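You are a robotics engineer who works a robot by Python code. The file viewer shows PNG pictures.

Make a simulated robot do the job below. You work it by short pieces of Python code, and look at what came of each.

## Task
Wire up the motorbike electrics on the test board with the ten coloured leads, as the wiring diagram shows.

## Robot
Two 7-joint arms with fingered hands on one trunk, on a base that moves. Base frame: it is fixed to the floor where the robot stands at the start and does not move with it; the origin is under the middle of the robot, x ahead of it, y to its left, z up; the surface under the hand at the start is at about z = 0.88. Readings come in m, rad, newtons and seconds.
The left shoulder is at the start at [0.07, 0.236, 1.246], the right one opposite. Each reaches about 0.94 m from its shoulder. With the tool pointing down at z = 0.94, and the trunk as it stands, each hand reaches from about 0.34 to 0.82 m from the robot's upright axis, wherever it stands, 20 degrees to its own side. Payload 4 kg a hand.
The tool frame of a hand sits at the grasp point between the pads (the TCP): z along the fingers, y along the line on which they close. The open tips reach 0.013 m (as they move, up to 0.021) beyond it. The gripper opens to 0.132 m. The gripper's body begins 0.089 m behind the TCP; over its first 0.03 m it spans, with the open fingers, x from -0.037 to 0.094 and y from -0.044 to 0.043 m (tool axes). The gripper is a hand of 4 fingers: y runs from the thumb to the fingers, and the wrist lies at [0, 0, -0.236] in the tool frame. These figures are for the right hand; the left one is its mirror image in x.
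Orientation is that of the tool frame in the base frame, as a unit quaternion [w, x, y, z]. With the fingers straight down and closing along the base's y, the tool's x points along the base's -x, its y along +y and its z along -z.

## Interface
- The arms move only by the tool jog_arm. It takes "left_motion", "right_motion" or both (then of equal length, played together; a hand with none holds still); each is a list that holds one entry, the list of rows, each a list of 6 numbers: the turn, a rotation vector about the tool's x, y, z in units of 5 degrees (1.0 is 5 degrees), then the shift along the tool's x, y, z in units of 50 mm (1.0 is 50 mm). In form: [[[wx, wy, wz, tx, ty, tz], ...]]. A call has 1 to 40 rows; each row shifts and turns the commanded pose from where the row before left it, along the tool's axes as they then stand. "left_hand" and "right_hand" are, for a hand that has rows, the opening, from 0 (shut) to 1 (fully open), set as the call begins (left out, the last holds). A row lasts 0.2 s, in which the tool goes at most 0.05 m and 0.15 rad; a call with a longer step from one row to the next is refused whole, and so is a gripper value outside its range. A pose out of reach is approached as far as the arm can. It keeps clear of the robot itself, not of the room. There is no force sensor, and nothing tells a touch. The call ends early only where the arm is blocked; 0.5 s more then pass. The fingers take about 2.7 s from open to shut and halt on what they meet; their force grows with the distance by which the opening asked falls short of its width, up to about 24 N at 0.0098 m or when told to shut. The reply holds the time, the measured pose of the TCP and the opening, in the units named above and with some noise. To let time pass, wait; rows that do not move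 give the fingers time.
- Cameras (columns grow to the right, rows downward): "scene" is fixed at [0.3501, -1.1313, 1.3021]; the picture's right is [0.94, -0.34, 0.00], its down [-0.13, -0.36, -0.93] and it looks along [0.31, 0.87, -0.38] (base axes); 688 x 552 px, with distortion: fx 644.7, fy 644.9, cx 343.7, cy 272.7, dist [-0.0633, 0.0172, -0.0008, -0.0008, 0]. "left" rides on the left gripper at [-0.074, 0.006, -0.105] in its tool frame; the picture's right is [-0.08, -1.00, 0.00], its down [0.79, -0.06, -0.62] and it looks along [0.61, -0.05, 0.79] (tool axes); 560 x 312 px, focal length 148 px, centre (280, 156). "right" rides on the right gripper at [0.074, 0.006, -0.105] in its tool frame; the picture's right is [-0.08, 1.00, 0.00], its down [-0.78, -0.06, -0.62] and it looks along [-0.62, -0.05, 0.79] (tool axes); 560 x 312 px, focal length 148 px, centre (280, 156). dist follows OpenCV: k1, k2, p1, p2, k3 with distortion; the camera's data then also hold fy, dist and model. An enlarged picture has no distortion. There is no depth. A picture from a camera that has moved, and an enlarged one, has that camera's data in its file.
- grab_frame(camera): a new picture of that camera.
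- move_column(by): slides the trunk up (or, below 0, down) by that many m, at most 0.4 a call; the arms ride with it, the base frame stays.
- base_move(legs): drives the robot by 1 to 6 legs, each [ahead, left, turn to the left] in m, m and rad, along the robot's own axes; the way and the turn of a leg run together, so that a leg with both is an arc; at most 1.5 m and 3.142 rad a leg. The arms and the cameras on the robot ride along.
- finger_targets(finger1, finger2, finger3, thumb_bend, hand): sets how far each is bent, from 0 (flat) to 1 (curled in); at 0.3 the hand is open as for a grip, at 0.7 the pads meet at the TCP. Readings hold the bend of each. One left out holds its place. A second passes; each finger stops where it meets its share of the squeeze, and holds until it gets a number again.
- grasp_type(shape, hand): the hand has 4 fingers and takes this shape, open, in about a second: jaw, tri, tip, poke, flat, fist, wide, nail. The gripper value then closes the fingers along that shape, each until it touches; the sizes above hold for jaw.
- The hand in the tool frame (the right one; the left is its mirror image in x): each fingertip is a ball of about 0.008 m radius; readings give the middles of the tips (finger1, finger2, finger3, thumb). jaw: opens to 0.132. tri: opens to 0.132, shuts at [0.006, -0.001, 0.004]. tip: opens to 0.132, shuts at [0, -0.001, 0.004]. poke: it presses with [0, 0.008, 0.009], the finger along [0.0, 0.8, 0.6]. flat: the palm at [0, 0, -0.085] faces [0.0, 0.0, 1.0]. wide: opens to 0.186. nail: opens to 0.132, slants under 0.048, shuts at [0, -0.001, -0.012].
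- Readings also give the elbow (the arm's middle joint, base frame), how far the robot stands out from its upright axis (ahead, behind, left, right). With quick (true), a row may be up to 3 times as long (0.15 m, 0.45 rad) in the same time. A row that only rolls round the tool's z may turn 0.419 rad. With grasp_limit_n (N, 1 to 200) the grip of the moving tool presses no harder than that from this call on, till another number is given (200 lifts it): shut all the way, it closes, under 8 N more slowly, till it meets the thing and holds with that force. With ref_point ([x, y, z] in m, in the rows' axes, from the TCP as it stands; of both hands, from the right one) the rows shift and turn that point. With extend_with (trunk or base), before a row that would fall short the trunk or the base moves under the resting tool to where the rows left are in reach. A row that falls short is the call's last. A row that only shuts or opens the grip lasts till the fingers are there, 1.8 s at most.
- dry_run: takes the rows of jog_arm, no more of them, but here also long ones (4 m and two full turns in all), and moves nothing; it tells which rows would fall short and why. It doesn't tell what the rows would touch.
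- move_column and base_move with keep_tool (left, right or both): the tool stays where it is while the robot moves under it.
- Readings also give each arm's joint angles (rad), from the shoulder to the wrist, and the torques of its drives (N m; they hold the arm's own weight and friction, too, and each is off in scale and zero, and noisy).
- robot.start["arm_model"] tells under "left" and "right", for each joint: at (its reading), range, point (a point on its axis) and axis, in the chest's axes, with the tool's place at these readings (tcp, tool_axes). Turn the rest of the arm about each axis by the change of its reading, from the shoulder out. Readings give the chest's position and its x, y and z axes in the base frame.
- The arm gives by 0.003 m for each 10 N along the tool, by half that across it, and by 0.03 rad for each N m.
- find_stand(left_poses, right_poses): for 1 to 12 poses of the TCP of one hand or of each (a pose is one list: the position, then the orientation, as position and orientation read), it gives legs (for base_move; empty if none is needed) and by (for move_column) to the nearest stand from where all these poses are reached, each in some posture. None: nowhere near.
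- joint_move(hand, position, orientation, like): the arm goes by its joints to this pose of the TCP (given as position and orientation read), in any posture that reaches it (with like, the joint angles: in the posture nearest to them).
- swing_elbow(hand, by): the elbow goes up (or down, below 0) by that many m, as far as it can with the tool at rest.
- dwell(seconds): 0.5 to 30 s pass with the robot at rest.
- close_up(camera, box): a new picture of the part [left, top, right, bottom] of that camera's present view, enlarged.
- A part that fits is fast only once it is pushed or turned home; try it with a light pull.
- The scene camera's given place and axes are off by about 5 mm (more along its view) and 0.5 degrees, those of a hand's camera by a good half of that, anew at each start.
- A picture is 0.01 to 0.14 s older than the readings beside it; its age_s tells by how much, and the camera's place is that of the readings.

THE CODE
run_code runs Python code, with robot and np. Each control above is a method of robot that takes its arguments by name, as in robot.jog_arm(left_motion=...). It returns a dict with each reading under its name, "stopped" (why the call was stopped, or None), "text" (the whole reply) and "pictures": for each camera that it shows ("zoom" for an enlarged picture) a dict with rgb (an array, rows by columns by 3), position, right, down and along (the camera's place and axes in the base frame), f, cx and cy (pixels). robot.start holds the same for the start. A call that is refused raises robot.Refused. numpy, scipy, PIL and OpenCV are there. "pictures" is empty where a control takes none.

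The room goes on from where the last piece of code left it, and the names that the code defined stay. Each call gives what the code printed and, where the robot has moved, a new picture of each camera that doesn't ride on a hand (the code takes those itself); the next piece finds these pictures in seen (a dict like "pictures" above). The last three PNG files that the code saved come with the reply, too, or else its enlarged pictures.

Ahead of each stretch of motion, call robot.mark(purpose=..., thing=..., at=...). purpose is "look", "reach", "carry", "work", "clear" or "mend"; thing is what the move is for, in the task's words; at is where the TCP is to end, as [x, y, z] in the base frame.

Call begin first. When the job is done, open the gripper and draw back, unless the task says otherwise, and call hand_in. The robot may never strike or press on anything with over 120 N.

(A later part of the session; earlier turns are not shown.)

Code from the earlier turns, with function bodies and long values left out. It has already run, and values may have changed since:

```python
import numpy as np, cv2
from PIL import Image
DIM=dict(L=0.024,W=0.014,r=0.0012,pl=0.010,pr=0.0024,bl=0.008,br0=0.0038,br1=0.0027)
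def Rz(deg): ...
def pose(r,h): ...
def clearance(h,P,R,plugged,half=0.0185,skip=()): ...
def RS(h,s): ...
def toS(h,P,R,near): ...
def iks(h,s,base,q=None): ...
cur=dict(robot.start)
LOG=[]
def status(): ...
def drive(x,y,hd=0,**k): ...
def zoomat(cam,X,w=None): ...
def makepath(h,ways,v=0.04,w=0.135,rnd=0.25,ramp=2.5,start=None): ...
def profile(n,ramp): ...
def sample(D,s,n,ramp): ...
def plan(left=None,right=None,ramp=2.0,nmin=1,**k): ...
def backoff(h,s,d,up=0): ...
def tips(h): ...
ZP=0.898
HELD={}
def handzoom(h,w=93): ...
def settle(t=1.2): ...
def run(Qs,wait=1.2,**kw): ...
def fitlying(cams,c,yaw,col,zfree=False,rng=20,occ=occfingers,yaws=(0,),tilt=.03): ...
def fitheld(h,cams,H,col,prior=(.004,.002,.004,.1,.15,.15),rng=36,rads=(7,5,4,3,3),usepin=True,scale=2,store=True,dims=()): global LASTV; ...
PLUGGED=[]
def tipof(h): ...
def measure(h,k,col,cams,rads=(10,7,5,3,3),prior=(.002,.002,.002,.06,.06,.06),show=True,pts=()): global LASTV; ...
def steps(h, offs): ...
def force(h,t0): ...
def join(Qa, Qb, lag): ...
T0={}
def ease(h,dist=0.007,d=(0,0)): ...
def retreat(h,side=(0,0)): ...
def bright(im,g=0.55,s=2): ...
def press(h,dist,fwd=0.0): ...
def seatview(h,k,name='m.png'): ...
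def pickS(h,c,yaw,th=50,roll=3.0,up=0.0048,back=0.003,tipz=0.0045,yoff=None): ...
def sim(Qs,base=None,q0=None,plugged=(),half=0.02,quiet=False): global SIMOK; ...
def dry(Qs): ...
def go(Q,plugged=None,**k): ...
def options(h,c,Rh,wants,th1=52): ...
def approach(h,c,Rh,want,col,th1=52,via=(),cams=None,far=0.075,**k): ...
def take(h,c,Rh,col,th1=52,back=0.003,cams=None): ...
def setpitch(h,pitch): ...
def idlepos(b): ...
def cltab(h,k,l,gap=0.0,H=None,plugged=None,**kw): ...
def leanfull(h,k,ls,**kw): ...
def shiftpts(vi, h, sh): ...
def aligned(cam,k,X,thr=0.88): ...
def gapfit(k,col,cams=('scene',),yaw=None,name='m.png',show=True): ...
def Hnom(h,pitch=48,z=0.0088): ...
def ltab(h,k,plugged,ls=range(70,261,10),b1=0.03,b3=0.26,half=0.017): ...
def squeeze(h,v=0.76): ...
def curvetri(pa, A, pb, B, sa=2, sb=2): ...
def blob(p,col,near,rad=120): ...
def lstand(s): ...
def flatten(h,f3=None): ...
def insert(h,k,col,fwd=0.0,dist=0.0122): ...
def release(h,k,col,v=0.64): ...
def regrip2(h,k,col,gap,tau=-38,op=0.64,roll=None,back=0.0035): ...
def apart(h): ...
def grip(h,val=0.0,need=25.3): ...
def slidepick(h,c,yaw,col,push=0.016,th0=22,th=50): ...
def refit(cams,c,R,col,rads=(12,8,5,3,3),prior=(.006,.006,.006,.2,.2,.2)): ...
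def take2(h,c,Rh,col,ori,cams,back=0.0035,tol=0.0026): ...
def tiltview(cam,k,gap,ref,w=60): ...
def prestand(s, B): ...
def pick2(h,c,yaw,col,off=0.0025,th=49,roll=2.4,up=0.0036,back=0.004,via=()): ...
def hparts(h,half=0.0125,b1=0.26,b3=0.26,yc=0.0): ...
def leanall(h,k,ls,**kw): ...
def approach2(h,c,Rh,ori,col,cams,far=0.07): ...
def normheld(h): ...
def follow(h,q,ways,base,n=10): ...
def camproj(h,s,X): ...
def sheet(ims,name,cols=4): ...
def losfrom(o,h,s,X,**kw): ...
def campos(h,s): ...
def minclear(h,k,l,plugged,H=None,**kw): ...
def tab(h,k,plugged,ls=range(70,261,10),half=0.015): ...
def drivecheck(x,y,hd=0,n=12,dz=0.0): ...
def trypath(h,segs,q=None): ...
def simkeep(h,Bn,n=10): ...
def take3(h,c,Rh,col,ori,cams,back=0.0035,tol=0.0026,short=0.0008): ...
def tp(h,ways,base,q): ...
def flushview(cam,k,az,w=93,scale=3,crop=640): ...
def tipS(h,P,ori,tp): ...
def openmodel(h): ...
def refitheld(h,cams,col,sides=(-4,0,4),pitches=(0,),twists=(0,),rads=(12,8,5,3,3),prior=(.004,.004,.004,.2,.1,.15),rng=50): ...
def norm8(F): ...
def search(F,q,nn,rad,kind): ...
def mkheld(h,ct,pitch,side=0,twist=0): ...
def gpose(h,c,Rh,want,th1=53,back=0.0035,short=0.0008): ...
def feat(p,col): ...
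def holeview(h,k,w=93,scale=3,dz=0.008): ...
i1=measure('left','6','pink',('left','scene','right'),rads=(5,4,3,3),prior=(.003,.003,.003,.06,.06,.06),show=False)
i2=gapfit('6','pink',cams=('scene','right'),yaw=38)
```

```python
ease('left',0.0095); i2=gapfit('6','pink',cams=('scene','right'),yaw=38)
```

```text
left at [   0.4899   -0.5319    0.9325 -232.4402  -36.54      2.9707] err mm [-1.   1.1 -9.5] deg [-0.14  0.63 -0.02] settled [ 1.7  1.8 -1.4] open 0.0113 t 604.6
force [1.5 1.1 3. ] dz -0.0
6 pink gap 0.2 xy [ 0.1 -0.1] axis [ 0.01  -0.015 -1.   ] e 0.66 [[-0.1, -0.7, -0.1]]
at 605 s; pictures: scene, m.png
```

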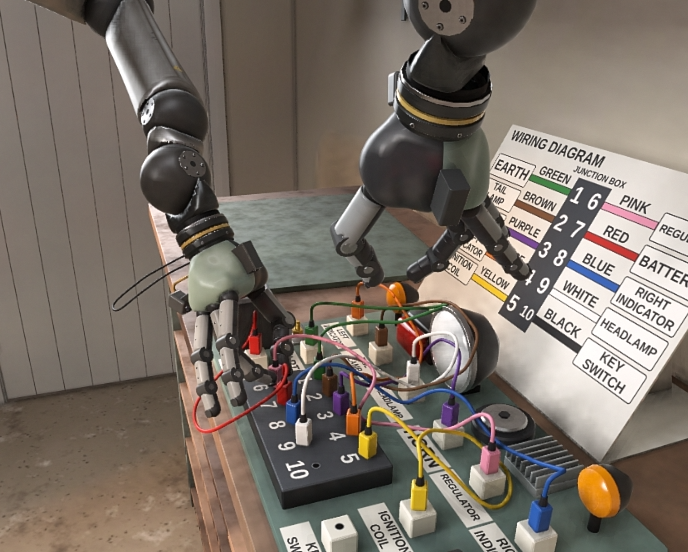

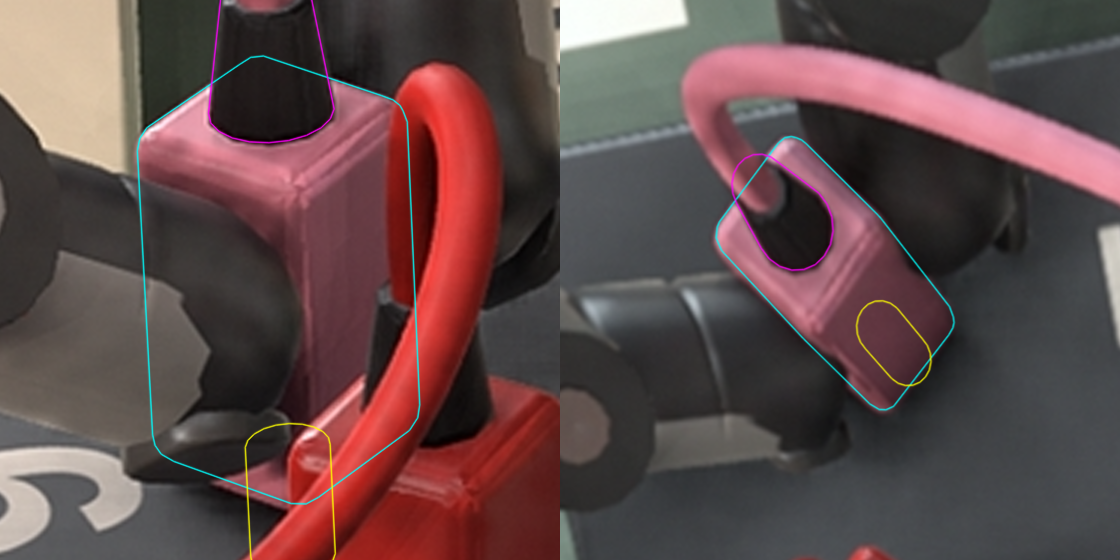

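```python
last=-1; ps={'left':-100,'right':100}
for c_ in LOG:
    if c_['time_s']>455 and c_['time_s']<586 and c_['time_s']-last>0.9:
        last=c_['time_s']; ss={}
        for h in ps: ss[h]=toS(h,*pose(c_,h),-130 if h=='left' else 130)
        print('%.0f'%last,np.round(c_['robot x, y, heading'][:2],2),round(np.degrees(c_['robot x, y, heading'][2])),round(c_['chest position'][2],2),'L',ss['left'][:3].round(3),ss['left'][3:].round(0),'R',ss['right'][:3].round(3),ss['right'][3:].round(0))
```

```text
457 [ 0.   -0.56] -20 1.43 L [ 0.609 -0.431  1.139] [-215.  -32.   -0.] R [ 0.507 -0.636  1.13 ] [217. -35. -11.]
460 [ 0.   -0.56] -20 1.43 L [ 0.595 -0.448  1.062] [-218.  -28.    0.] R [ 0.495 -0.611  0.951] [219. -34.  -9.]
461 [ 0.   -0.56] -20 1.43 L [ 0.595 -0.448  1.062] [-218.  -28.    0.] R [ 0.494 -0.61   0.94 ] [220. -34.  -8.]
462 [ 0.   -0.56] -20 1.43 L [ 0.595 -0.448  1.062] [-218.  -28.   -0.] R [ 0.496 -0.61   0.933] [220. -34.  -8.]
464 [ 0.   -0.56] -20 1.43 L [ 0.594 -0.449  1.062] [-218.  -28.    0.] R [ 0.494 -0.612  0.935] [220. -34.  -8.]
469 [ 0.   -0.56] -20 1.43 L [ 0.617 -0.787  1.035] [-185.  -42.    2.] R [ 0.329 -0.881  1.029] [198. -14.  -0.]
472 [ 0.   -0.56] -20 1.43 L [ 0.629 -0.805  0.95 ] [-183.  -42.    2.] R [ 0.329 -0.881  1.029] [198. -14.  -0.]
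473 [ 0.   -0.56] -20 1.43 L [ 0.629 -0.809  0.943] [-184.  -42.    1.] R [ 0.328 -0.88   1.029] [198. -14.  -0.]
474 [ 0.   -0.56] -20 1.43 L [ 0.629 -0.809  0.934] [-184.  -42.    1.] R [ 0.326 -0.881  1.028] [198. -14.  -0.]
476 [ 0.   -0.56] -20 1.43 L [ 0.629 -0.809  0.938] [-184.  -42.    1.] R [ 0.328 -0.88   1.028] [197. -14.  -0.]
479 [ 0.   -0.56] -20 1.43 L [ 0.55  -0.6    1.121] [-180.   -8.    0.] R [ 0.328 -0.88   1.027] [198. -14.  -0.]
481 [ 0.   -0.56] -20 1.43 L [ 0.62  -0.667  1.042] [-180.  -14.   24.] R [ 0.328 -0.88   1.027] [198. -14.  -0.]
485 [ 0.   -0.56] -20 1.43 L [ 0.611 -0.598  0.953] [-180.  -14.   24.] R [ 0.328 -0.879  1.027] [198. -14.  -0.]
487 [ 0.   -0.56] -20 1.43 L [ 0.585 -0.584  1.089] [-172.   -8.   15.] R [ 0.328 -0.879  1.027] [198. -14.  -0.]
491 [ 0.   -0.56] -20 1.43 L [ 0.653 -0.631  1.072] [-88.  50.   3.] R [ 0.343 -0.869  1.088] [198. -14.  -0.]
494 [ 0.07 -0.28] 5 1.43 L [ 0.692 -0.082  1.074] [-64.  50.   4.] R [ 0.507 -0.427  1.088] [222. -14.  -0.]
496 [ 0.07 -0.28] 4 1.43 L [ 0.731 -0.087  0.931] [-58.  50.   3.] R [ 0.506 -0.428  1.089] [222. -14.  -0.]
498 [ 0.07 -0.28] 4 1.43 L [ 0.735 -0.093  0.904] [-58.  50.   4.] R [ 0.506 -0.428  1.089] [222. -14.  -0.]
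499 [ 0.07 -0.28] 4 1.43 L [ 0.734 -0.095  0.905] [-58.  50.   4.] R [ 0.508 -0.428  1.088] [222. -14.  -0.]
500 [ 0.07 -0.28] 4 1.43 L [ 0.732 -0.093  0.935] [-58.  50.   4.] R [ 0.506 -0.428  1.089] [222. -14.  -0.]
505 [ 0.07 -0.28] 4 1.43 L [ 0.669 -0.157  1.296] [-78.  48.   0.] R [ 0.506 -0.428  1.089] [222. -14.  -0.]
510 [ 0.07 -0.28] 4 1.43 L [ 0.669 -0.155  1.297] [-78.  48.   0.] R [ 0.695 -0.131  0.925] [266. -34.   5.]
511 [ 0.07 -0.28] 4 1.43 L [ 0.667 -0.155  1.296] [-78.  48.   0.] R [ 0.691 -0.107  0.919] [267. -35.   5.]
513 [ 0.07 -0.28] 4 1.43 L [ 0.668 -0.155  1.297] [-78.  48.   0.] R [ 0.693 -0.107  0.921] [267. -35.   5.]
514 [ 0.07 -0.28] 4 1.43 L [ 0.668 -0.155  1.297] [-78.  48.   0.] R [ 0.693 -0.107  0.921] [267. -35.   5.]
516 [ 0.07 -0.28] 4 1.43 L [ 0.667 -0.155  1.296] [-78.  48.   0.] R [ 0.694 -0.11   0.932] [267. -35.   5.]
522 [ 0.07 -0.28] 4 1.43 L [ 0.629 -0.106  1.138] [-198.  -33.    3.] R [ 0.599 -0.338  1.13 ] [244. -36.   0.]
524 [-0.   -0.47] -10 1.43 L [ 0.586 -0.436  1.139] [-212.  -33.    3.] R [ 0.499 -0.654  1.13 ] [229. -36.   0.]
527 [-0.   -0.47] -10 1.43 L [ 0.575 -0.487  1.076] [-220.  -27.    3.] R [ 0.484 -0.641  0.954] [234. -39.   6.]
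528 [-0.   -0.47] -10 1.43 L [ 0.575 -0.487  1.076] [-220.  -27.    3.] R [ 0.484 -0.642  0.942] [234. -41.   7.]
530 [-0.   -0.47] -10 1.43 L [ 0.574 -0.487  1.076] [-220.  -27.    3.] R [ 0.484 -0.639  0.933] [234. -41.   7.]
532 [-0.   -0.47] -10 1.43 L [ 0.574 -0.488  1.076] [-220.  -27.    3.] R [ 0.485 -0.64   0.936] [234. -41.   7.]
534 [-0.   -0.47] -10 1.43 L [ 0.626 -0.556  1.051] [-191.  -38.    4.] R [ 0.389 -0.771  1.036] [218. -30.   0.]
535 [-0.   -0.47] -10 1.43 L [ 0.626 -0.557  1.052] [-191.  -38.    4.] R [ 0.39  -0.771  1.036] [218. -30.   0.]
537 [-0.   -0.47] -10 1.43 L [ 0.629 -0.553  0.995] [-196.  -42.    6.] R [ 0.389 -0.771  1.036] [218. -30.   0.]
539 [-0.   -0.47] -10 1.43 L [ 0.63  -0.569  0.953] [-197.  -42.    6.] R [ 0.389 -0.771  1.036] [218. -30.   0.]
540 [-0.   -0.47] -10 1.43 L [ 0.631 -0.567  0.944] [-197.  -40.    6.] R [ 0.389 -0.771  1.036] [218. -30.   0.]
541 [-0.   -0.47] -10 1.43 L [ 0.632 -0.568  0.934] [-197.  -40.    6.] R [ 0.388 -0.77   1.036] [218. -30.   0.]
543 [-0.   -0.47] -10 1.43 L [ 0.63  -0.569  0.938] [-197.  -40.    6.] R [ 0.39  -0.77   1.035] [218. -30.   0.]
545 [-0.   -0.47] -10 1.43 L [ 0.591 -0.556  1.062] [-197.  -34.    5.] R [ 0.39  -0.771  1.036] [218. -30.   0.]
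550 [-0.   -0.47] -10 1.43 L [ 0.534 -0.263  1.098] [-230.  -28.    0.] R [ 0.479 -0.495  1.072] [103.  49.  -4.]
554 [0.07 0.06] 5 1.43 L [0.532 0.396 1.099] [-215.  -28.    0.] R [0.539 0.16  1.071] [118.  49.  -4.]
556 [0.07 0.06] 5 1.43 L [0.532 0.399 1.098] [-214.  -28.    0.] R [0.534 0.21  0.932] [119.  50.  -4.]
557 [0.07 0.06] 5 1.43 L [0.531 0.399 1.098] [-214.  -28.    0.] R [0.529 0.216 0.906] [117.  50.  -4.]
560 [0.07 0.06] 5 1.43 L [0.531 0.399 1.101] [-215.  -28.    0.] R [0.532 0.216 0.904] [117.  50.  -4.]
561 [0.07 0.06] 5 1.43 L [0.532 0.399 1.098] [-214.  -28.    0.] R [0.53  0.214 0.935] [117.  50.  -4.]
566 [0.07 0.06] 5 1.43 L [0.532 0.399 1.098] [-214.  -28.    0.] R [0.611 0.157 1.301] [103.  48.   0.]
572 [0.07 0.06] 5 1.43 L [0.595 0.206 0.986] [-271.  -34.  -47.] R [0.611 0.157 1.349] [103.  48.   0.]
574 [0.07 0.06] 5 1.43 L [0.635 0.156 0.975] [-279.  -29.  -46.] R [0.611 0.157 1.35 ] [103.  48.   0.]
576 [0.07 0.06] 5 1.43 L [0.633 0.154 0.975] [-279.  -29.  -46.] R [0.613 0.157 1.349] [103.  48.   0.]
581 [0.07 0.06] 5 1.43 L [0.601 0.127 1.14 ] [-224.  -34.    3.] R [ 0.701 -0.069  1.139] [186. -37.  -5.]
584 [-0.02 -0.47] -5 1.43 L [ 0.523 -0.494  1.139] [-234.  -34.    3.] R [ 0.589 -0.705  1.14 ] [177. -37.  -5.]
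at 605 s; pictures: none, as the robot has not moved
```

```python
b0=np.array([0.5048,-0.0577,ZP]); b1=np.array([0.498,-0.019,ZP])
g1=pickS('right',b1,8,th=50,roll=2.4,up=0.0036,back=0.004); print(g1, clearance('right',g1[:3],RS('right',g1),[]))
import itertools
out=[]
for x,y,hd in itertools.product((-0.2,-0.1,0.0),(-0.3,-0.15,0.0,0.15),(-30,-10,10,30)):
    B=(x,y,np.radians(hd),1.43); m1,q1=iks('right',g1,B)
    if m1<0.1: continue
    lift=np.array([0.56,-0.04,1.30,hd+95,48,0]); m2,_=iks('right',lift,B)
    m3=[round(iks('left',np.array([0.56,-0.09,0.92,ps_,-35,0]),B)[0],2) for ps_ in(-170,-215,-260)]
    out.append((round(min(m1,m2,max(m3)),2),x,y,hd,round(m1,2),round(m2,2),m3,q1.round(1)))
out.sort(key=lambda t:-t[0])
for o in out[:20]: print(o)
```

```text
[ 0.4906 -0.0195  0.9038 10.857  49.9401 -3.7306] (np.float64(-0.0009127353578049086), 'mat')
(np.float64(0.33), -0.1, 0.15, -30, np.float64(0.52), np.float64(0.33), [np.float64(0.52), np.float64(0.86), np.float64(0.77)], array([ 0.7,  0.2, -1.4,  1.3, -0. , -0.6,  2.5]))
(np.float64(0.33), -0.1, 0.15, -10, np.float64(0.82), np.float64(0.33), [-1, np.float64(0.33), np.float64(0.19)], array([ 0.3,  0.4, -0.9,  1.6,  0.1, -0.7,  2.2]))
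(np.float64(0.33), 0.0, -0.3, 30, np.float64(0.37), np.float64(0.33), [np.float64(0.55), np.float64(0.64), np.float64(0.26)], array([ 0.7,  0. , -1.7,  1.2,  1.1, -1.4,  2.4]))
(np.float64(0.33), 0.0, -0.15, 10, np.float64(0.38), np.float64(0.33), [np.float64(0.62), np.float64(0.84), np.float64(0.48)], array([ 0.6,  0.1, -1.8,  1.5,  1.1, -1.3,  2.3]))
(np.float64(0.33), 0.0, 0.15, -30, np.float64(0.75), np.float64(0.33), [np.float64(0.48), np.float64(0.88), np.float64(0.83)], array([ 0.4,  0.3, -1.3,  1.6,  0.1, -0.7,  2.2]))
(np.float64(0.33), 0.0, 0.15, -10, np.float64(0.68), np.float64(0.33), [np.float64(0.14), np.float64(0.46), np.float64(0.51)], array([ 0.3,  0.7, -1.3,  1.8,  0.4, -0.8,  2.3]))
(np.float64(0.32), -0.1, -0.15, 10, np.float64(0.52), np.float64(0.32), [np.float64(0.46), np.float64(0.64), np.float64(0.33)], array([ 0.6,  0.2, -1.5,  1.3,  0.6, -1.1,  2.5]))
(np.float64(0.32), -0.1, 0.0, -10, np.float64(0.56), np.float64(0.32), [np.float64(0.51), np.float64(0.79), np.float64(0.6)], array([ 0.6,  0.2, -1.4,  1.4,  0.3, -0.9,  2.4]))
(np.float64(0.32), 0.0, 0.0, -10, np.float64(0.69), np.float64(0.32), [np.float64(0.55), np.float64(0.88), np.float64(0.65)], array([ 0.4,  0.3, -1.5,  1.6,  0.8, -1. ,  2.1]))
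(np.float64(0.32), 0.0, 0.0, 10, np.float64(0.5), np.float64(0.32), [np.float64(0.24), np.float64(0.47), np.float64(0.39)], array([-0. ,  0.3, -1. ,  1.8,  1. , -0.8,  1.7]))
(np.float64(0.27), -0.1, -0.3, 30, np.float64(0.43), np.float64(0.41), [np.float64(0.27), np.float64(0.21), -1], array([ 0.6,  0.1, -1.4,  1.1,  0.7, -1.2,  2.6]))
(np.float64(0.26), -0.1, 0.0, 10, np.float64(0.83), np.float64(0.31), [-1, np.float64(0.26), -1], array([ 0.2,  0.4, -1. ,  1.7,  0.6, -0.9,  2.1]))
(np.float64(0.26), 0.0, -0.15, -10, np.float64(0.3), np.float64(0.26), [np.float64(0.65), np.float64(0.68), np.float64(0.68)], array([ 0.6, -0.1, -1.8,  1.3,  0.7, -1.1,  2.4]))
(np.float64(0.22), 0.0, 0.0, -30, np.float64(0.45), np.float64(0.22), [np.float64(0.41), np.float64(0.61), np.float64(0.78)], array([ 0.6,  0.1, -1.7,  1.5,  0.4, -0.9,  2.4]))
(np.float64(0.21), 0.0, -0.15, 30, np.float64(0.21), np.float64(0.29), [np.float64(0.26), np.float64(0.4), np.float64(0.1)], array([ 0.9,  0.4, -2.2,  1.7,  1.2, -1.6,  2.8]))
(np.float64(0.2), -0.1, -0.15, -10, np.float64(0.2), np.float64(0.3), [np.float64(0.71), np.float64(0.95), np.float64(0.59)], array([ 0.6, -0.2, -1.5,  1. ,  0.4, -0.9,  2.5]))
(np.float64(0.17), -0.1, 0.0, -30, np.float64(0.26), np.float64(0.17), [np.float64(0.41), np.float64(0.89), np.float64(0.83)], array([ 0.6, -0.1, -1.5,  1.1,  0.1, -0.8,  2.4]))
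(np.float64(0.12), 0.0, -0.3, 10, np.float64(0.12), np.float64(0.34), [np.float64(0.85), np.float64(0.89), np.float64(0.45)], array([ 0.6, -0.3, -1.7,  0.9,  0.7, -1.2,  2.6]))
(np.float64(0.06), 0.0, 0.0, 30, np.float64(0.41), np.float64(0.09), [-1, np.float64(0.06), -1], array([-0.4,  0.4, -0.6,  2. ,  1.1, -0.7,  1.7]))
(-1, -0.2, -0.3, 30, np.float64(0.44), -1, [-1, -1, -1], array([ 0.7,  0. , -1.1,  0.8,  0.5, -1. ,  2.6]))
at 605 s; pictures: none, as the robot has not moved
```

```python
B=(-0.03,0.0,-10)
sR=g1.copy(); sR[:3]=[0.475,-0.02,1.05]; pR=prestand(sR,B); pL=prestand([0.50,0.19,1.09,-235,-28,0],B); print(pR,pL)
Qa=plan(left=retreat('left')+[pL]); Qb=plan(right=[np.r_[0.53,-0.60,1.10,55,42,0],pR],w=0.12)
Q=join(Qa,Qb,3); qq=sim(Q,plugged=PLUGGED,half=0.0125); dry(Q)
Bq=(B[0],B[1],np.radians(B[2]),1.43)
print(trypath('right',[([sR,g1,g1+[0,0,0.03,0,0,0],np.r_[0.55,-0.03,1.15,50,49,0],np.r_[0.56,-0.04,1.30,85,48,0]],Bq)],qq['right']))
```

```text
[ 0.4973 -0.4441  1.05   16.0039 49.9401 -3.7306] [   0.5033   -0.2327    1.09   -229.8531  -28.        0.    ]
left rows 17 joint margin min 0.31 end 0.40 | hand 0.008 jb at 0 | arm 0.066 bat at 0 q [ 1.3   1.34 -1.5   2.12 -0.95 -0.12 -0.08]
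right rows 17 joint margin min 0.01 end 0.45 | hand 0.065 bat at 17 | arm 0.108 scenecam at 9 q [ 0.81  0.38 -1.63  2.    0.4  -1.39  2.55]
arm-arm 0.091 at 17, end 0.091
dry ok
('margin 0.03 end 0.03', (0.18, 'shelf'), array([ 1.41,  0.34, -0.95,  1.3 , -1.44,  0.25,  2.46]))
at 605 s; pictures: scene
```

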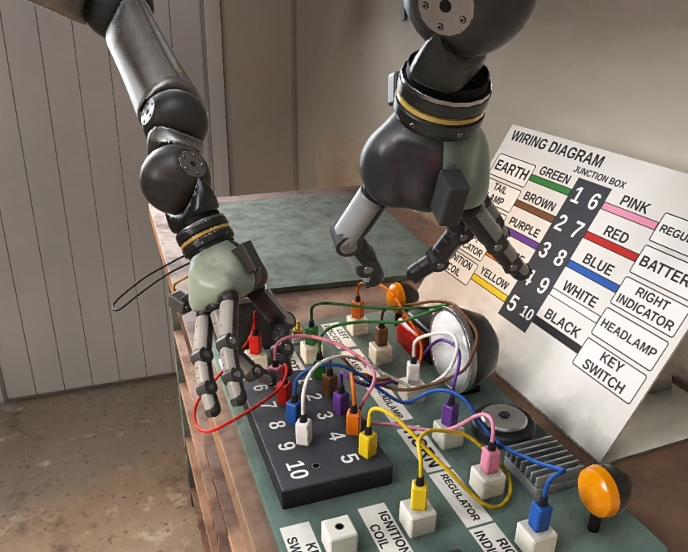

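```python
release('left','6','pink')
Qa=plan(left=retreat('left')+[pL]); Qb=plan(right=[np.r_[0.53,-0.60,1.10,55,42,0],pR],w=0.12); Q=join(Qa,Qb,3)
ok=go(Q,left_hand=0.18,right_hand=0.18)
if ok:
    drivecheck(*B); robot.mark(purpose='reach',thing='black lead, first plug',at=[float(x) for x in g1[:3]])
    ims=[bright(robot.grab_frame(camera=c)['pictures'][c]['rgb'],0.8,2) for c in('left','right')]
    Image.fromarray(np.vstack(ims)).save('b.png'); status()
```

```text
left [0.27, 0.64, 0.27, 0.63]
left rows 17 joint margin min 0.30 end 0.40 | hand 0.004 p6 at 0 | arm 0.069 bat at 0 q [ 1.3   1.33 -1.5   2.12 -0.95 -0.13 -0.08]
right rows 17 joint margin min 0.01 end 0.45 | hand 0.063 bat at 17 | arm 0.109 scenecam at 9 q [ 0.81  0.39 -1.63  2.    0.4  -1.39  2.55]
arm-arm 0.088 at 17, end 0.088
dry ok
left at [   0.5054   -0.2321    1.0908 -229.552   -27.7512    0.3912] err mm [2.  0.6 0.8] deg [0.3  0.25 0.39] settled [ 0.5  0.  -0.4] open 0.0249 t 610.4
right at [ 0.4975 -0.4432  1.0489 16.0602 50.2358 -3.9977] err mm [ 0.2  1.  -1.1] deg [ 0.06  0.3  -0.27] settled [-0.8 -0.3 -0.3] open 0.0245 t 610.4
[('left', (0.137, 'bat', 0.0)), ('right', (0.06, 'bat', 0.33))]
t 610.4 base [-0.0157, -0.4667, -0.087] chest [-0.0106, -0.4657, 1.4324]
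left [   0.5054   -0.2321    1.0908 -229.552   -27.7512    0.3912] open 0.0249 q [ 1.61  1.32 -1.83  2.13 -0.88 -0.1  -0.04]
right [ 0.4975 -0.4432  1.0489 16.0602 50.2358 -3.9977] open 0.0245 q [ 0.86  0.4  -1.63  2.01  0.23 -1.4   2.73]
at 610 s; pictures: scene, b.png
```

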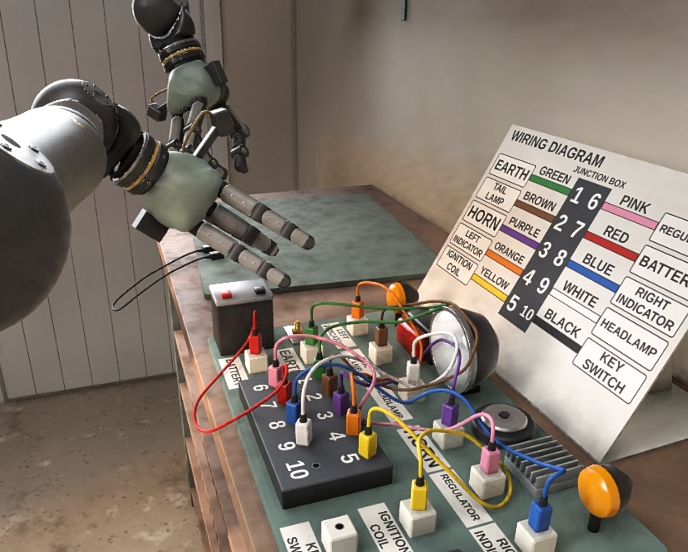

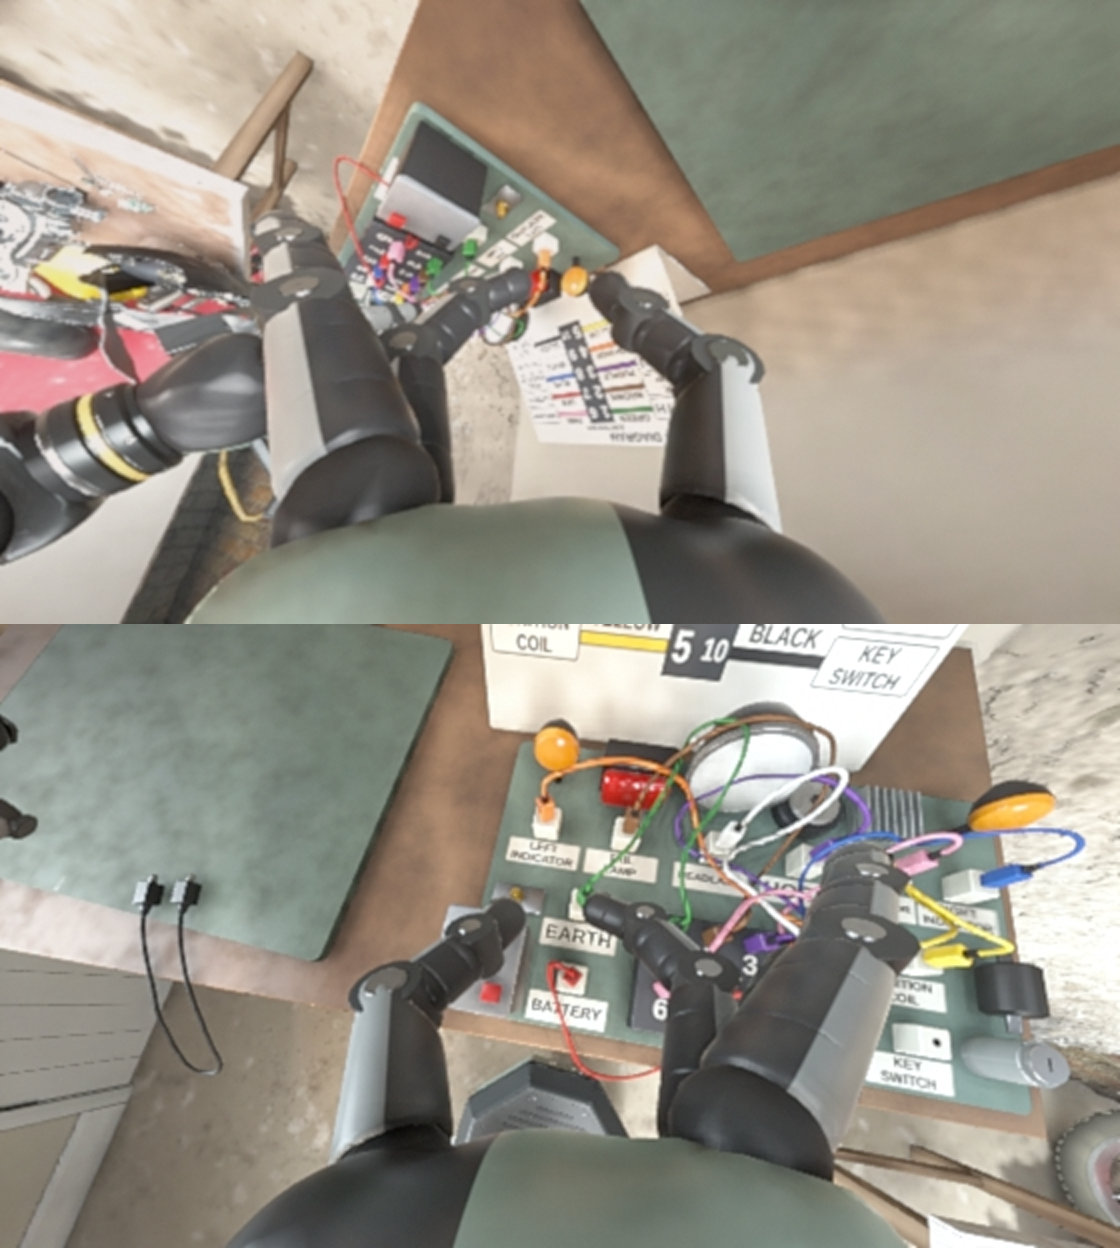

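```python
drive(*B); settle(0.5); status()
ims=[bright(robot.grab_frame(camera=c)['pictures'][c]['rgb'],0.8,2) for c in('left','right')]
Image.fromarray(np.vstack(ims)).save('b.png')
c1,y1,i1=fitlying(('right','scene'),b1,8,'black',rng=14); c0,y0,i0=fitlying(('right','scene'),b0,6,'black',rng=14); sheet(i1+i0,'m.png',2)
```

```text
t 613.5 base [-0.0245, 0.0025, -0.175] chest [-0.0258, -0.0027, 1.4319]
left [   0.5084    0.1838    1.0904 -235.0136  -27.7185    0.1534] open 0.0249 q [ 1.61  1.32 -1.83  2.13 -0.88 -0.1  -0.04]
right [ 0.4822 -0.0241  1.0487 10.6961 50.1567 -3.8543] open 0.0245 q [ 0.86  0.4  -1.64  2.01  0.24 -1.4   2.73]
black [ 0.4941 -0.0239  0.8974] [13.9  0.   0.3] offs [[0.1, 0.0, 0.2]] e 0.53
black [ 0.5015 -0.0628  0.8976] [12.3  0.5  0.6] offs [[0.0, 0.1, 0.4]] e 0.53
at 613 s; pictures: scene, b.png, m.png
```

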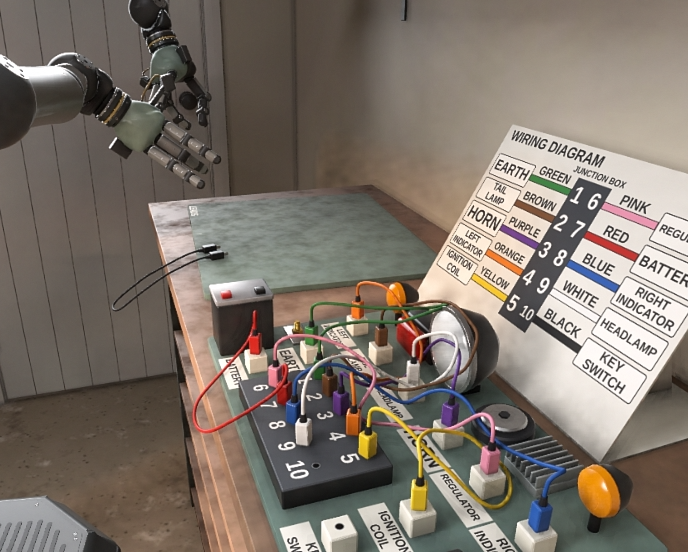

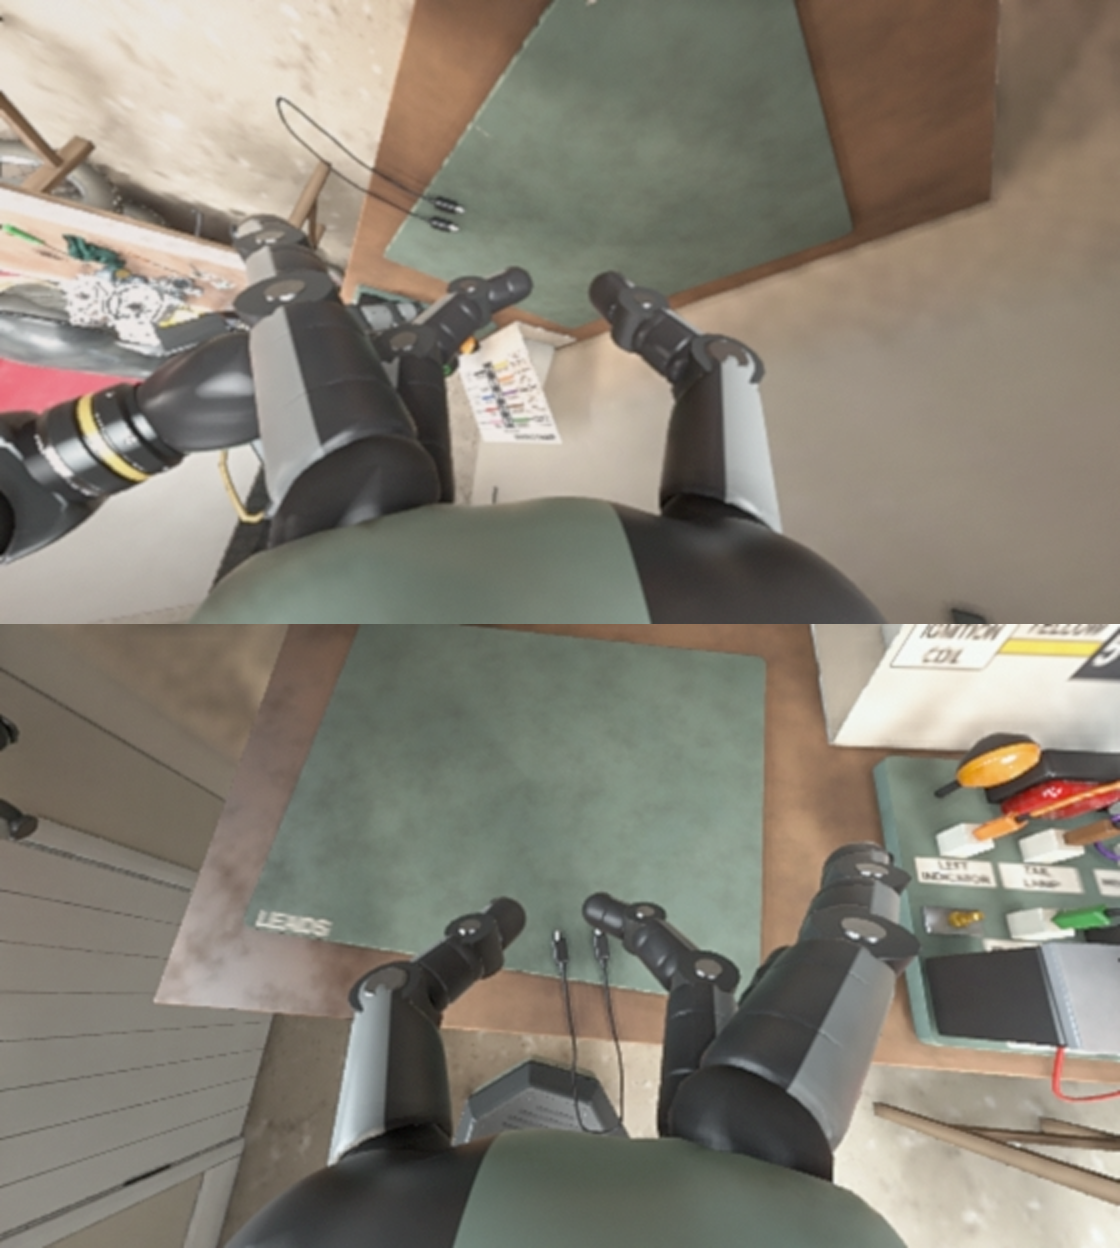

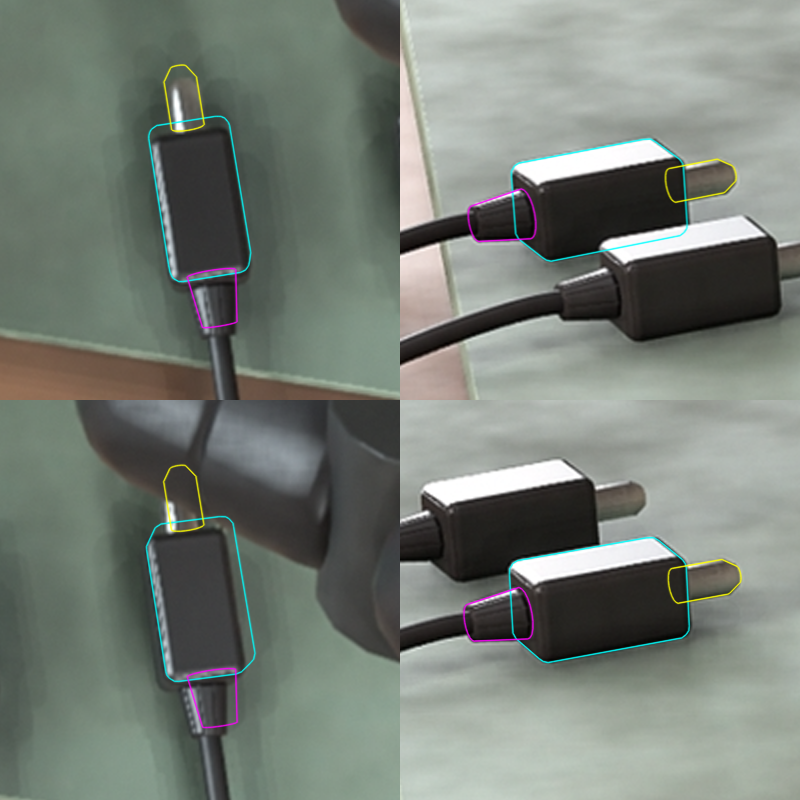

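```python
c1,y1,i1=fitlying(('right',),c1,11,'black',rng=8)
n=Rz(y1)[:,1]; g=pickS('right',np.r_[c1[:2],ZP]+n*0.0025,y1,th=50,roll=2.4,up=0.0036,back=0.004); print(g)
if go(plan(right=[backoff('right',g,0.012,0.02)],v=0.03),wait=0.6):
    c1,y1,i2=fitlying(('right',),c1,y1,'black',rng=10); c0,y0,i0=fitlying(('right',),c0,y0,'black',rng=10)
    sheet(i1+i2+i0,'m.png',3); Image.fromarray(bright(zoomat('right',c1,170)['rgb'],0.8,2)).save('t.png'); print(Rz(y1).T@(c0-c1)*1000,cur['right_fingertips'])
```

```text
black [ 0.4925 -0.0242  0.8974] [13.5 -0.1  0.3] offs [] e 0.39
[ 0.4845 -0.0231  0.9038 16.4048 49.9401 -3.7306]
right rows 6 joint margin min 0.37 end 0.70 | hand 0.027 mat at 6 | arm 0.141 bench at 6 q [ 0.55  0.38 -1.57  1.75  0.52 -1.01  2.31]
arm-arm 0.082 at 0, end 0.121
dry ok
right at [ 0.4766 -0.0238  0.9328 16.5229 49.8585 -4.0533] err mm [1.1 1.1 1.3] deg [ 0.12 -0.08 -0.32] settled [-0.6  0.7  0.3] open 0.0245 t 615.8
black [ 0.4933 -0.0242  0.8973] [12.6  0.3 -0. ] offs [] e 0.67
black [ 0.5004 -0.0618  0.8976] [11.9 -0.1 -0.2] offs [] e 0.28
[ -1.1962 -38.1828   0.2905] [[0.0226, 0.1026, -0.0139], [0.0001, 0.0198, 0.0051], [-0.023, 0.1004, -0.0112], [0.0004, -0.0216, 0.0026]]
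at 616 s; pictures: scene, m.png, t.png
```

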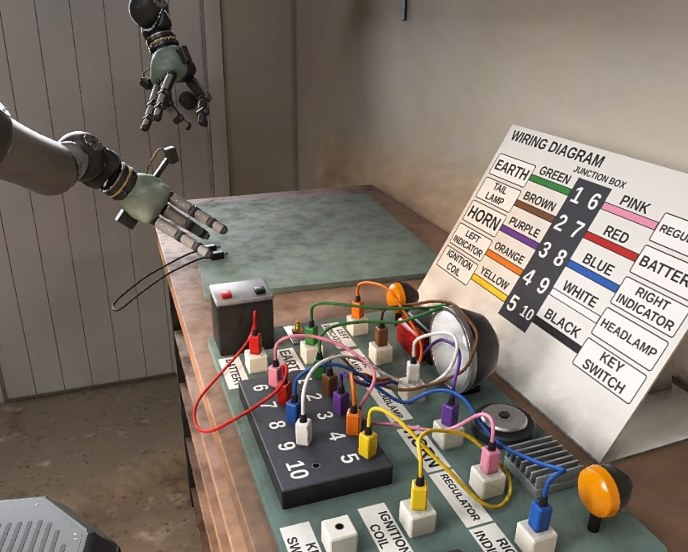

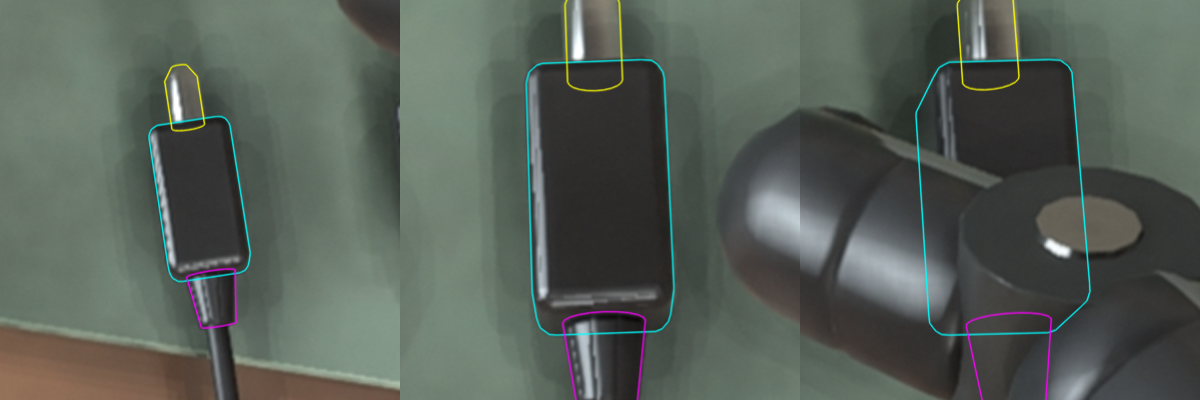

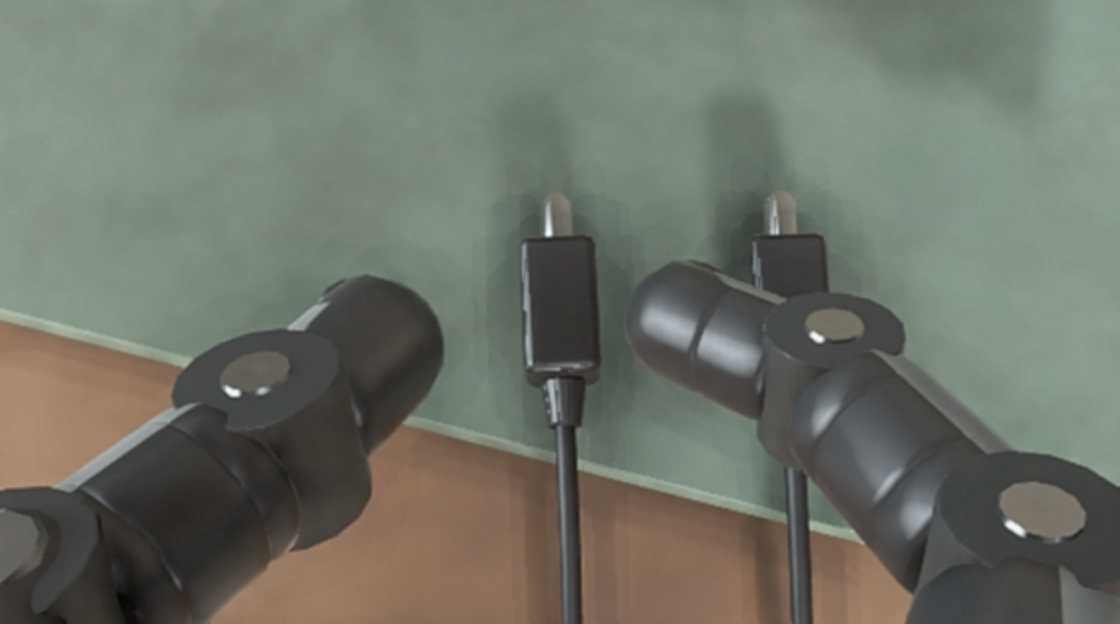

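```python
T0['right']=np.array(cur['right_joint torques'])
res=pick2('right',c1,y1,'black',off=0.0033,th=48.5,roll=3.0,up=0.0037); print(force('right',T0['right']))
```

```text
right rows 4 joint margin min 0.51 end 0.70 | hand 0.000 mat at 4 | arm 0.114 bench at 4 q [ 0.5   0.33 -1.51  1.64  0.48 -0.97  2.3 ]
arm-arm 0.121 at 0, end 0.129
dry ok
right at [ 0.4845 -0.0213  0.9055 15.6399 48.6957 -4.0108] err mm [-0.8  0.7  1.6] deg [-0.31  0.28  0.51] settled [0.2 0.1 0.8] open 0.0244 t 616.9
tips above mat mm [45.4 12.2  9.3 11.7]
black [ 0.4936 -0.0241  0.8972] [14.3  0.6  1.8] offs [] e 0.69
pinch from the plug centre (along, across, up) [-4.8  4.3  5.4] yaw off 1.8
[-0.2  1.9 -5.9]
at 617 s; pictures: scene, t.png
```

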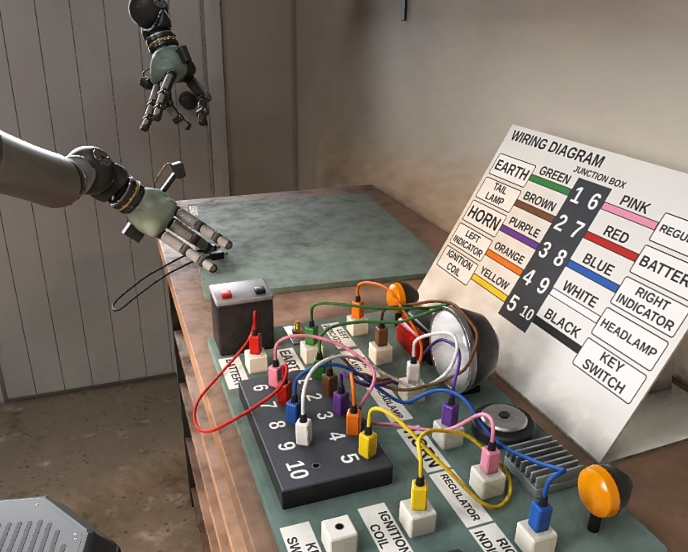

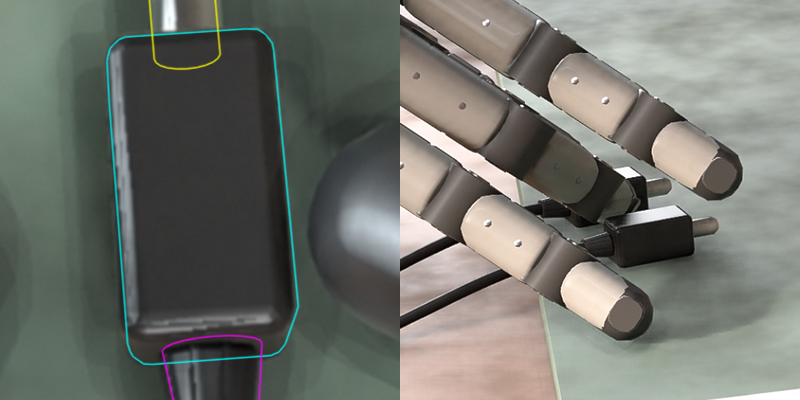

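```python
c2,y2,e=res; d=Rz(y2)@[0.001,-0.0012,-0.0016]
run(steps('right',[d]),wait=0.4); print(force('right',T0['right']),((tips('right')[:,2]-(ZP-DIM['W']/2))*1000).round(1))
if grip('right',0.0,need=26):
    robot.mark(purpose='carry',thing='black lead, first plug',at=[0.56,-0.04,1.30])
    run(steps('right',[(0,0,0.006),(0.001,0,0.017),(0.003,0,0.03)]),wait=0.5)
    ims=fitheld('right',('right','scene'),mkheld('right',(0,0,8),50),'black',rng=0,rads=(14,10,7,5,3,3)); normheld('right')
    ims.append(bright(handzoom('right')['rgb'],0.7,1)); sheet(ims,'t.png',3)
```

```text
right at [ 0.4842 -0.0235  0.9053 15.382  48.7967 -3.5707] err mm [-1.5 -1.3  1.3] deg [-0.26  0.1   0.44] settled [-1.  -1.9  0.3] open 0.024 t 617.6
[ 1.5  0.9 -8.4] [44.7 11.8  8.5 11.8]
right open 0.0071 tips [[-0.0006, 0.0105, 0.0048], [0.0002, -0.0132, 0.0029]] t 619.5
right apart 23.8 [0.09, 0.68, 0.08, 0.68] t 619.5
right at [ 0.4884 -0.0244  0.9321 15.9274 48.4437 -4.3756] err mm [ 0.6 -0.9 -2.6] deg [ 0.11 -0.27 -0.09] settled [ 0.7 -0.5  1.3] open 0.0066 t 620.6
black right c [ 0.4949 -0.023   0.9238] axis [ 0.9663  0.2573 -0.0021] | in tool mm [-1.8 -0.3 10.5] pitch 48.5 side -2.3 offs [[0.2, 0.0, 0.1]] e 0.60 []
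at 621 s; pictures: scene, t.png
```

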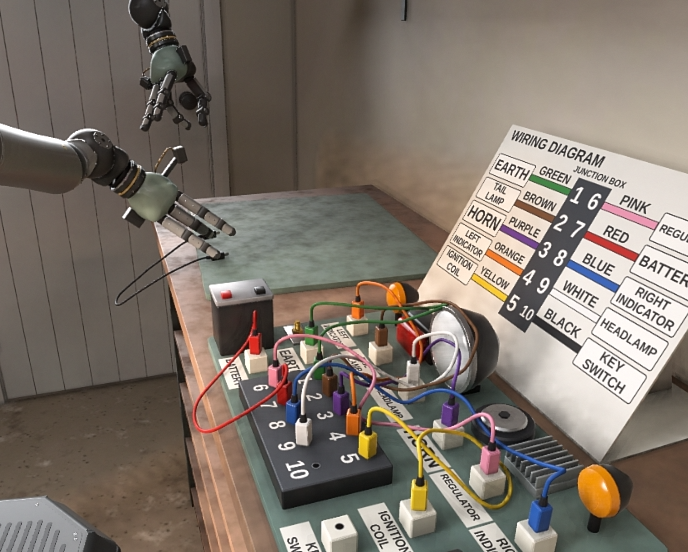

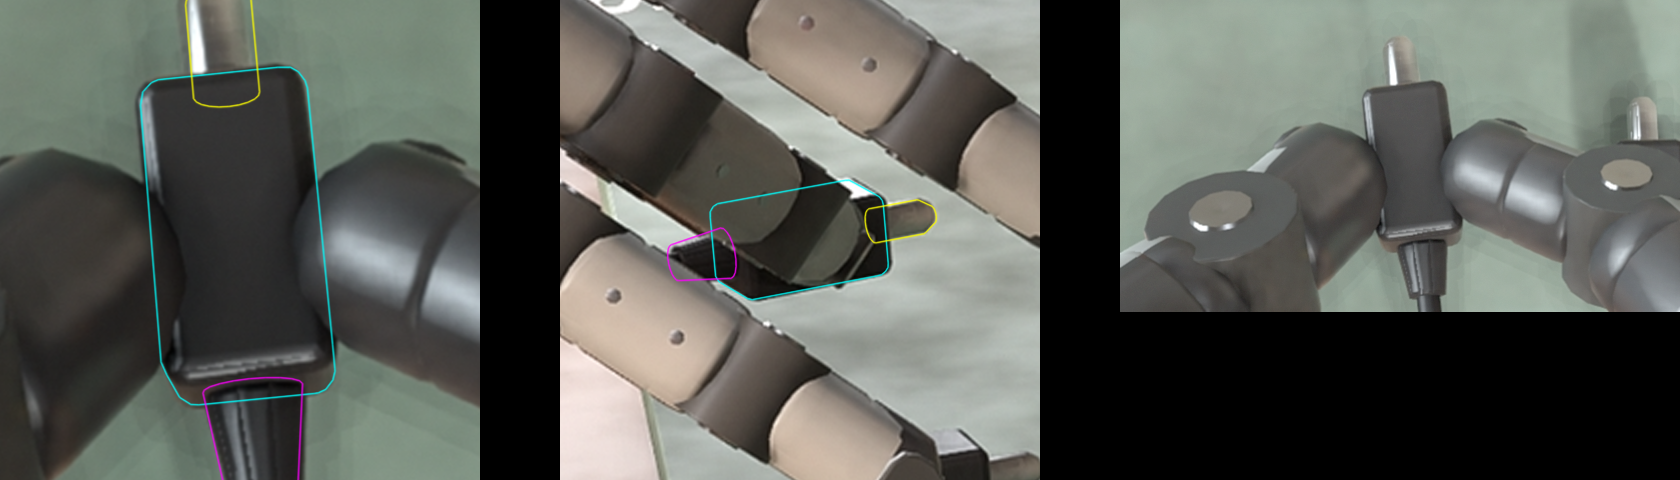

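```python
HB=HELD['right']
up1=np.r_[0.50,-0.02,1.02,22,48.5,-2]; up2=np.r_[0.525,-0.01,1.21,72,48,0]; top=np.r_[0.53,-0.005,1.295,82,48,0]
Q1=plan(right=[up1,up2],v=0.035,w=0.12)['right']; Q2=plan(right=[top],v=0.012,start=up2,ramp=1.5)['right']
D,s_=makepath('right',[up1,up2,top],v=0.035,w=0.12)
# one flowing path that slows down over the last 9 cm
ds=np.diff(s_)*np.interp(D[1:,2],[1.15,1.22],[1,2.8]); s2=np.r_[0,np.cumsum(ds)]; n=1
while profile(n,2.0)[1]*s2[-1]>1.0: n+=1
Q={'right':sample(D,s2,n,2.0)}
robot.mark(purpose='carry',thing='black lead, first plug',at=[float(x) for x in top[:3]])
go(Q)
ims=[bright(robot.grab_frame(camera=c)['pictures'][c]['rgb'],0.8,2) for c in('left','right')]
Image.fromarray(np.vstack(ims)).save('b.png')
Image.fromarray(np.hstack([cv2.resize(bright(zoomat('scene',np.array([0.52,-0.055,0.92]))['rgb'],0.8,1),(778,624)),bright(zoomat('left',np.array([0.52,-0.055,0.92]))['rgb'],0.8,2)])).save('t.png')
```

```text
right rows 21 joint margin min 0.03 end 0.19 | hand 0.019 mat at 0 | arm 0.139 bench at 0 q [ 1.4   0.4  -1.05  1.57 -1.27  0.22  2.72]
arm-arm 0.095 at 5, end 0.189
dry ok
right at [ 0.531  -0.0028  1.2951 81.9658 48.1973  0.1764] err mm [1.  2.2 0.1] deg [-0.03  0.2   0.18] settled [0.2 1.8 0.9] open 0.0061 t 625.7
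at 626 s; pictures: scene, b.png, t.png
```

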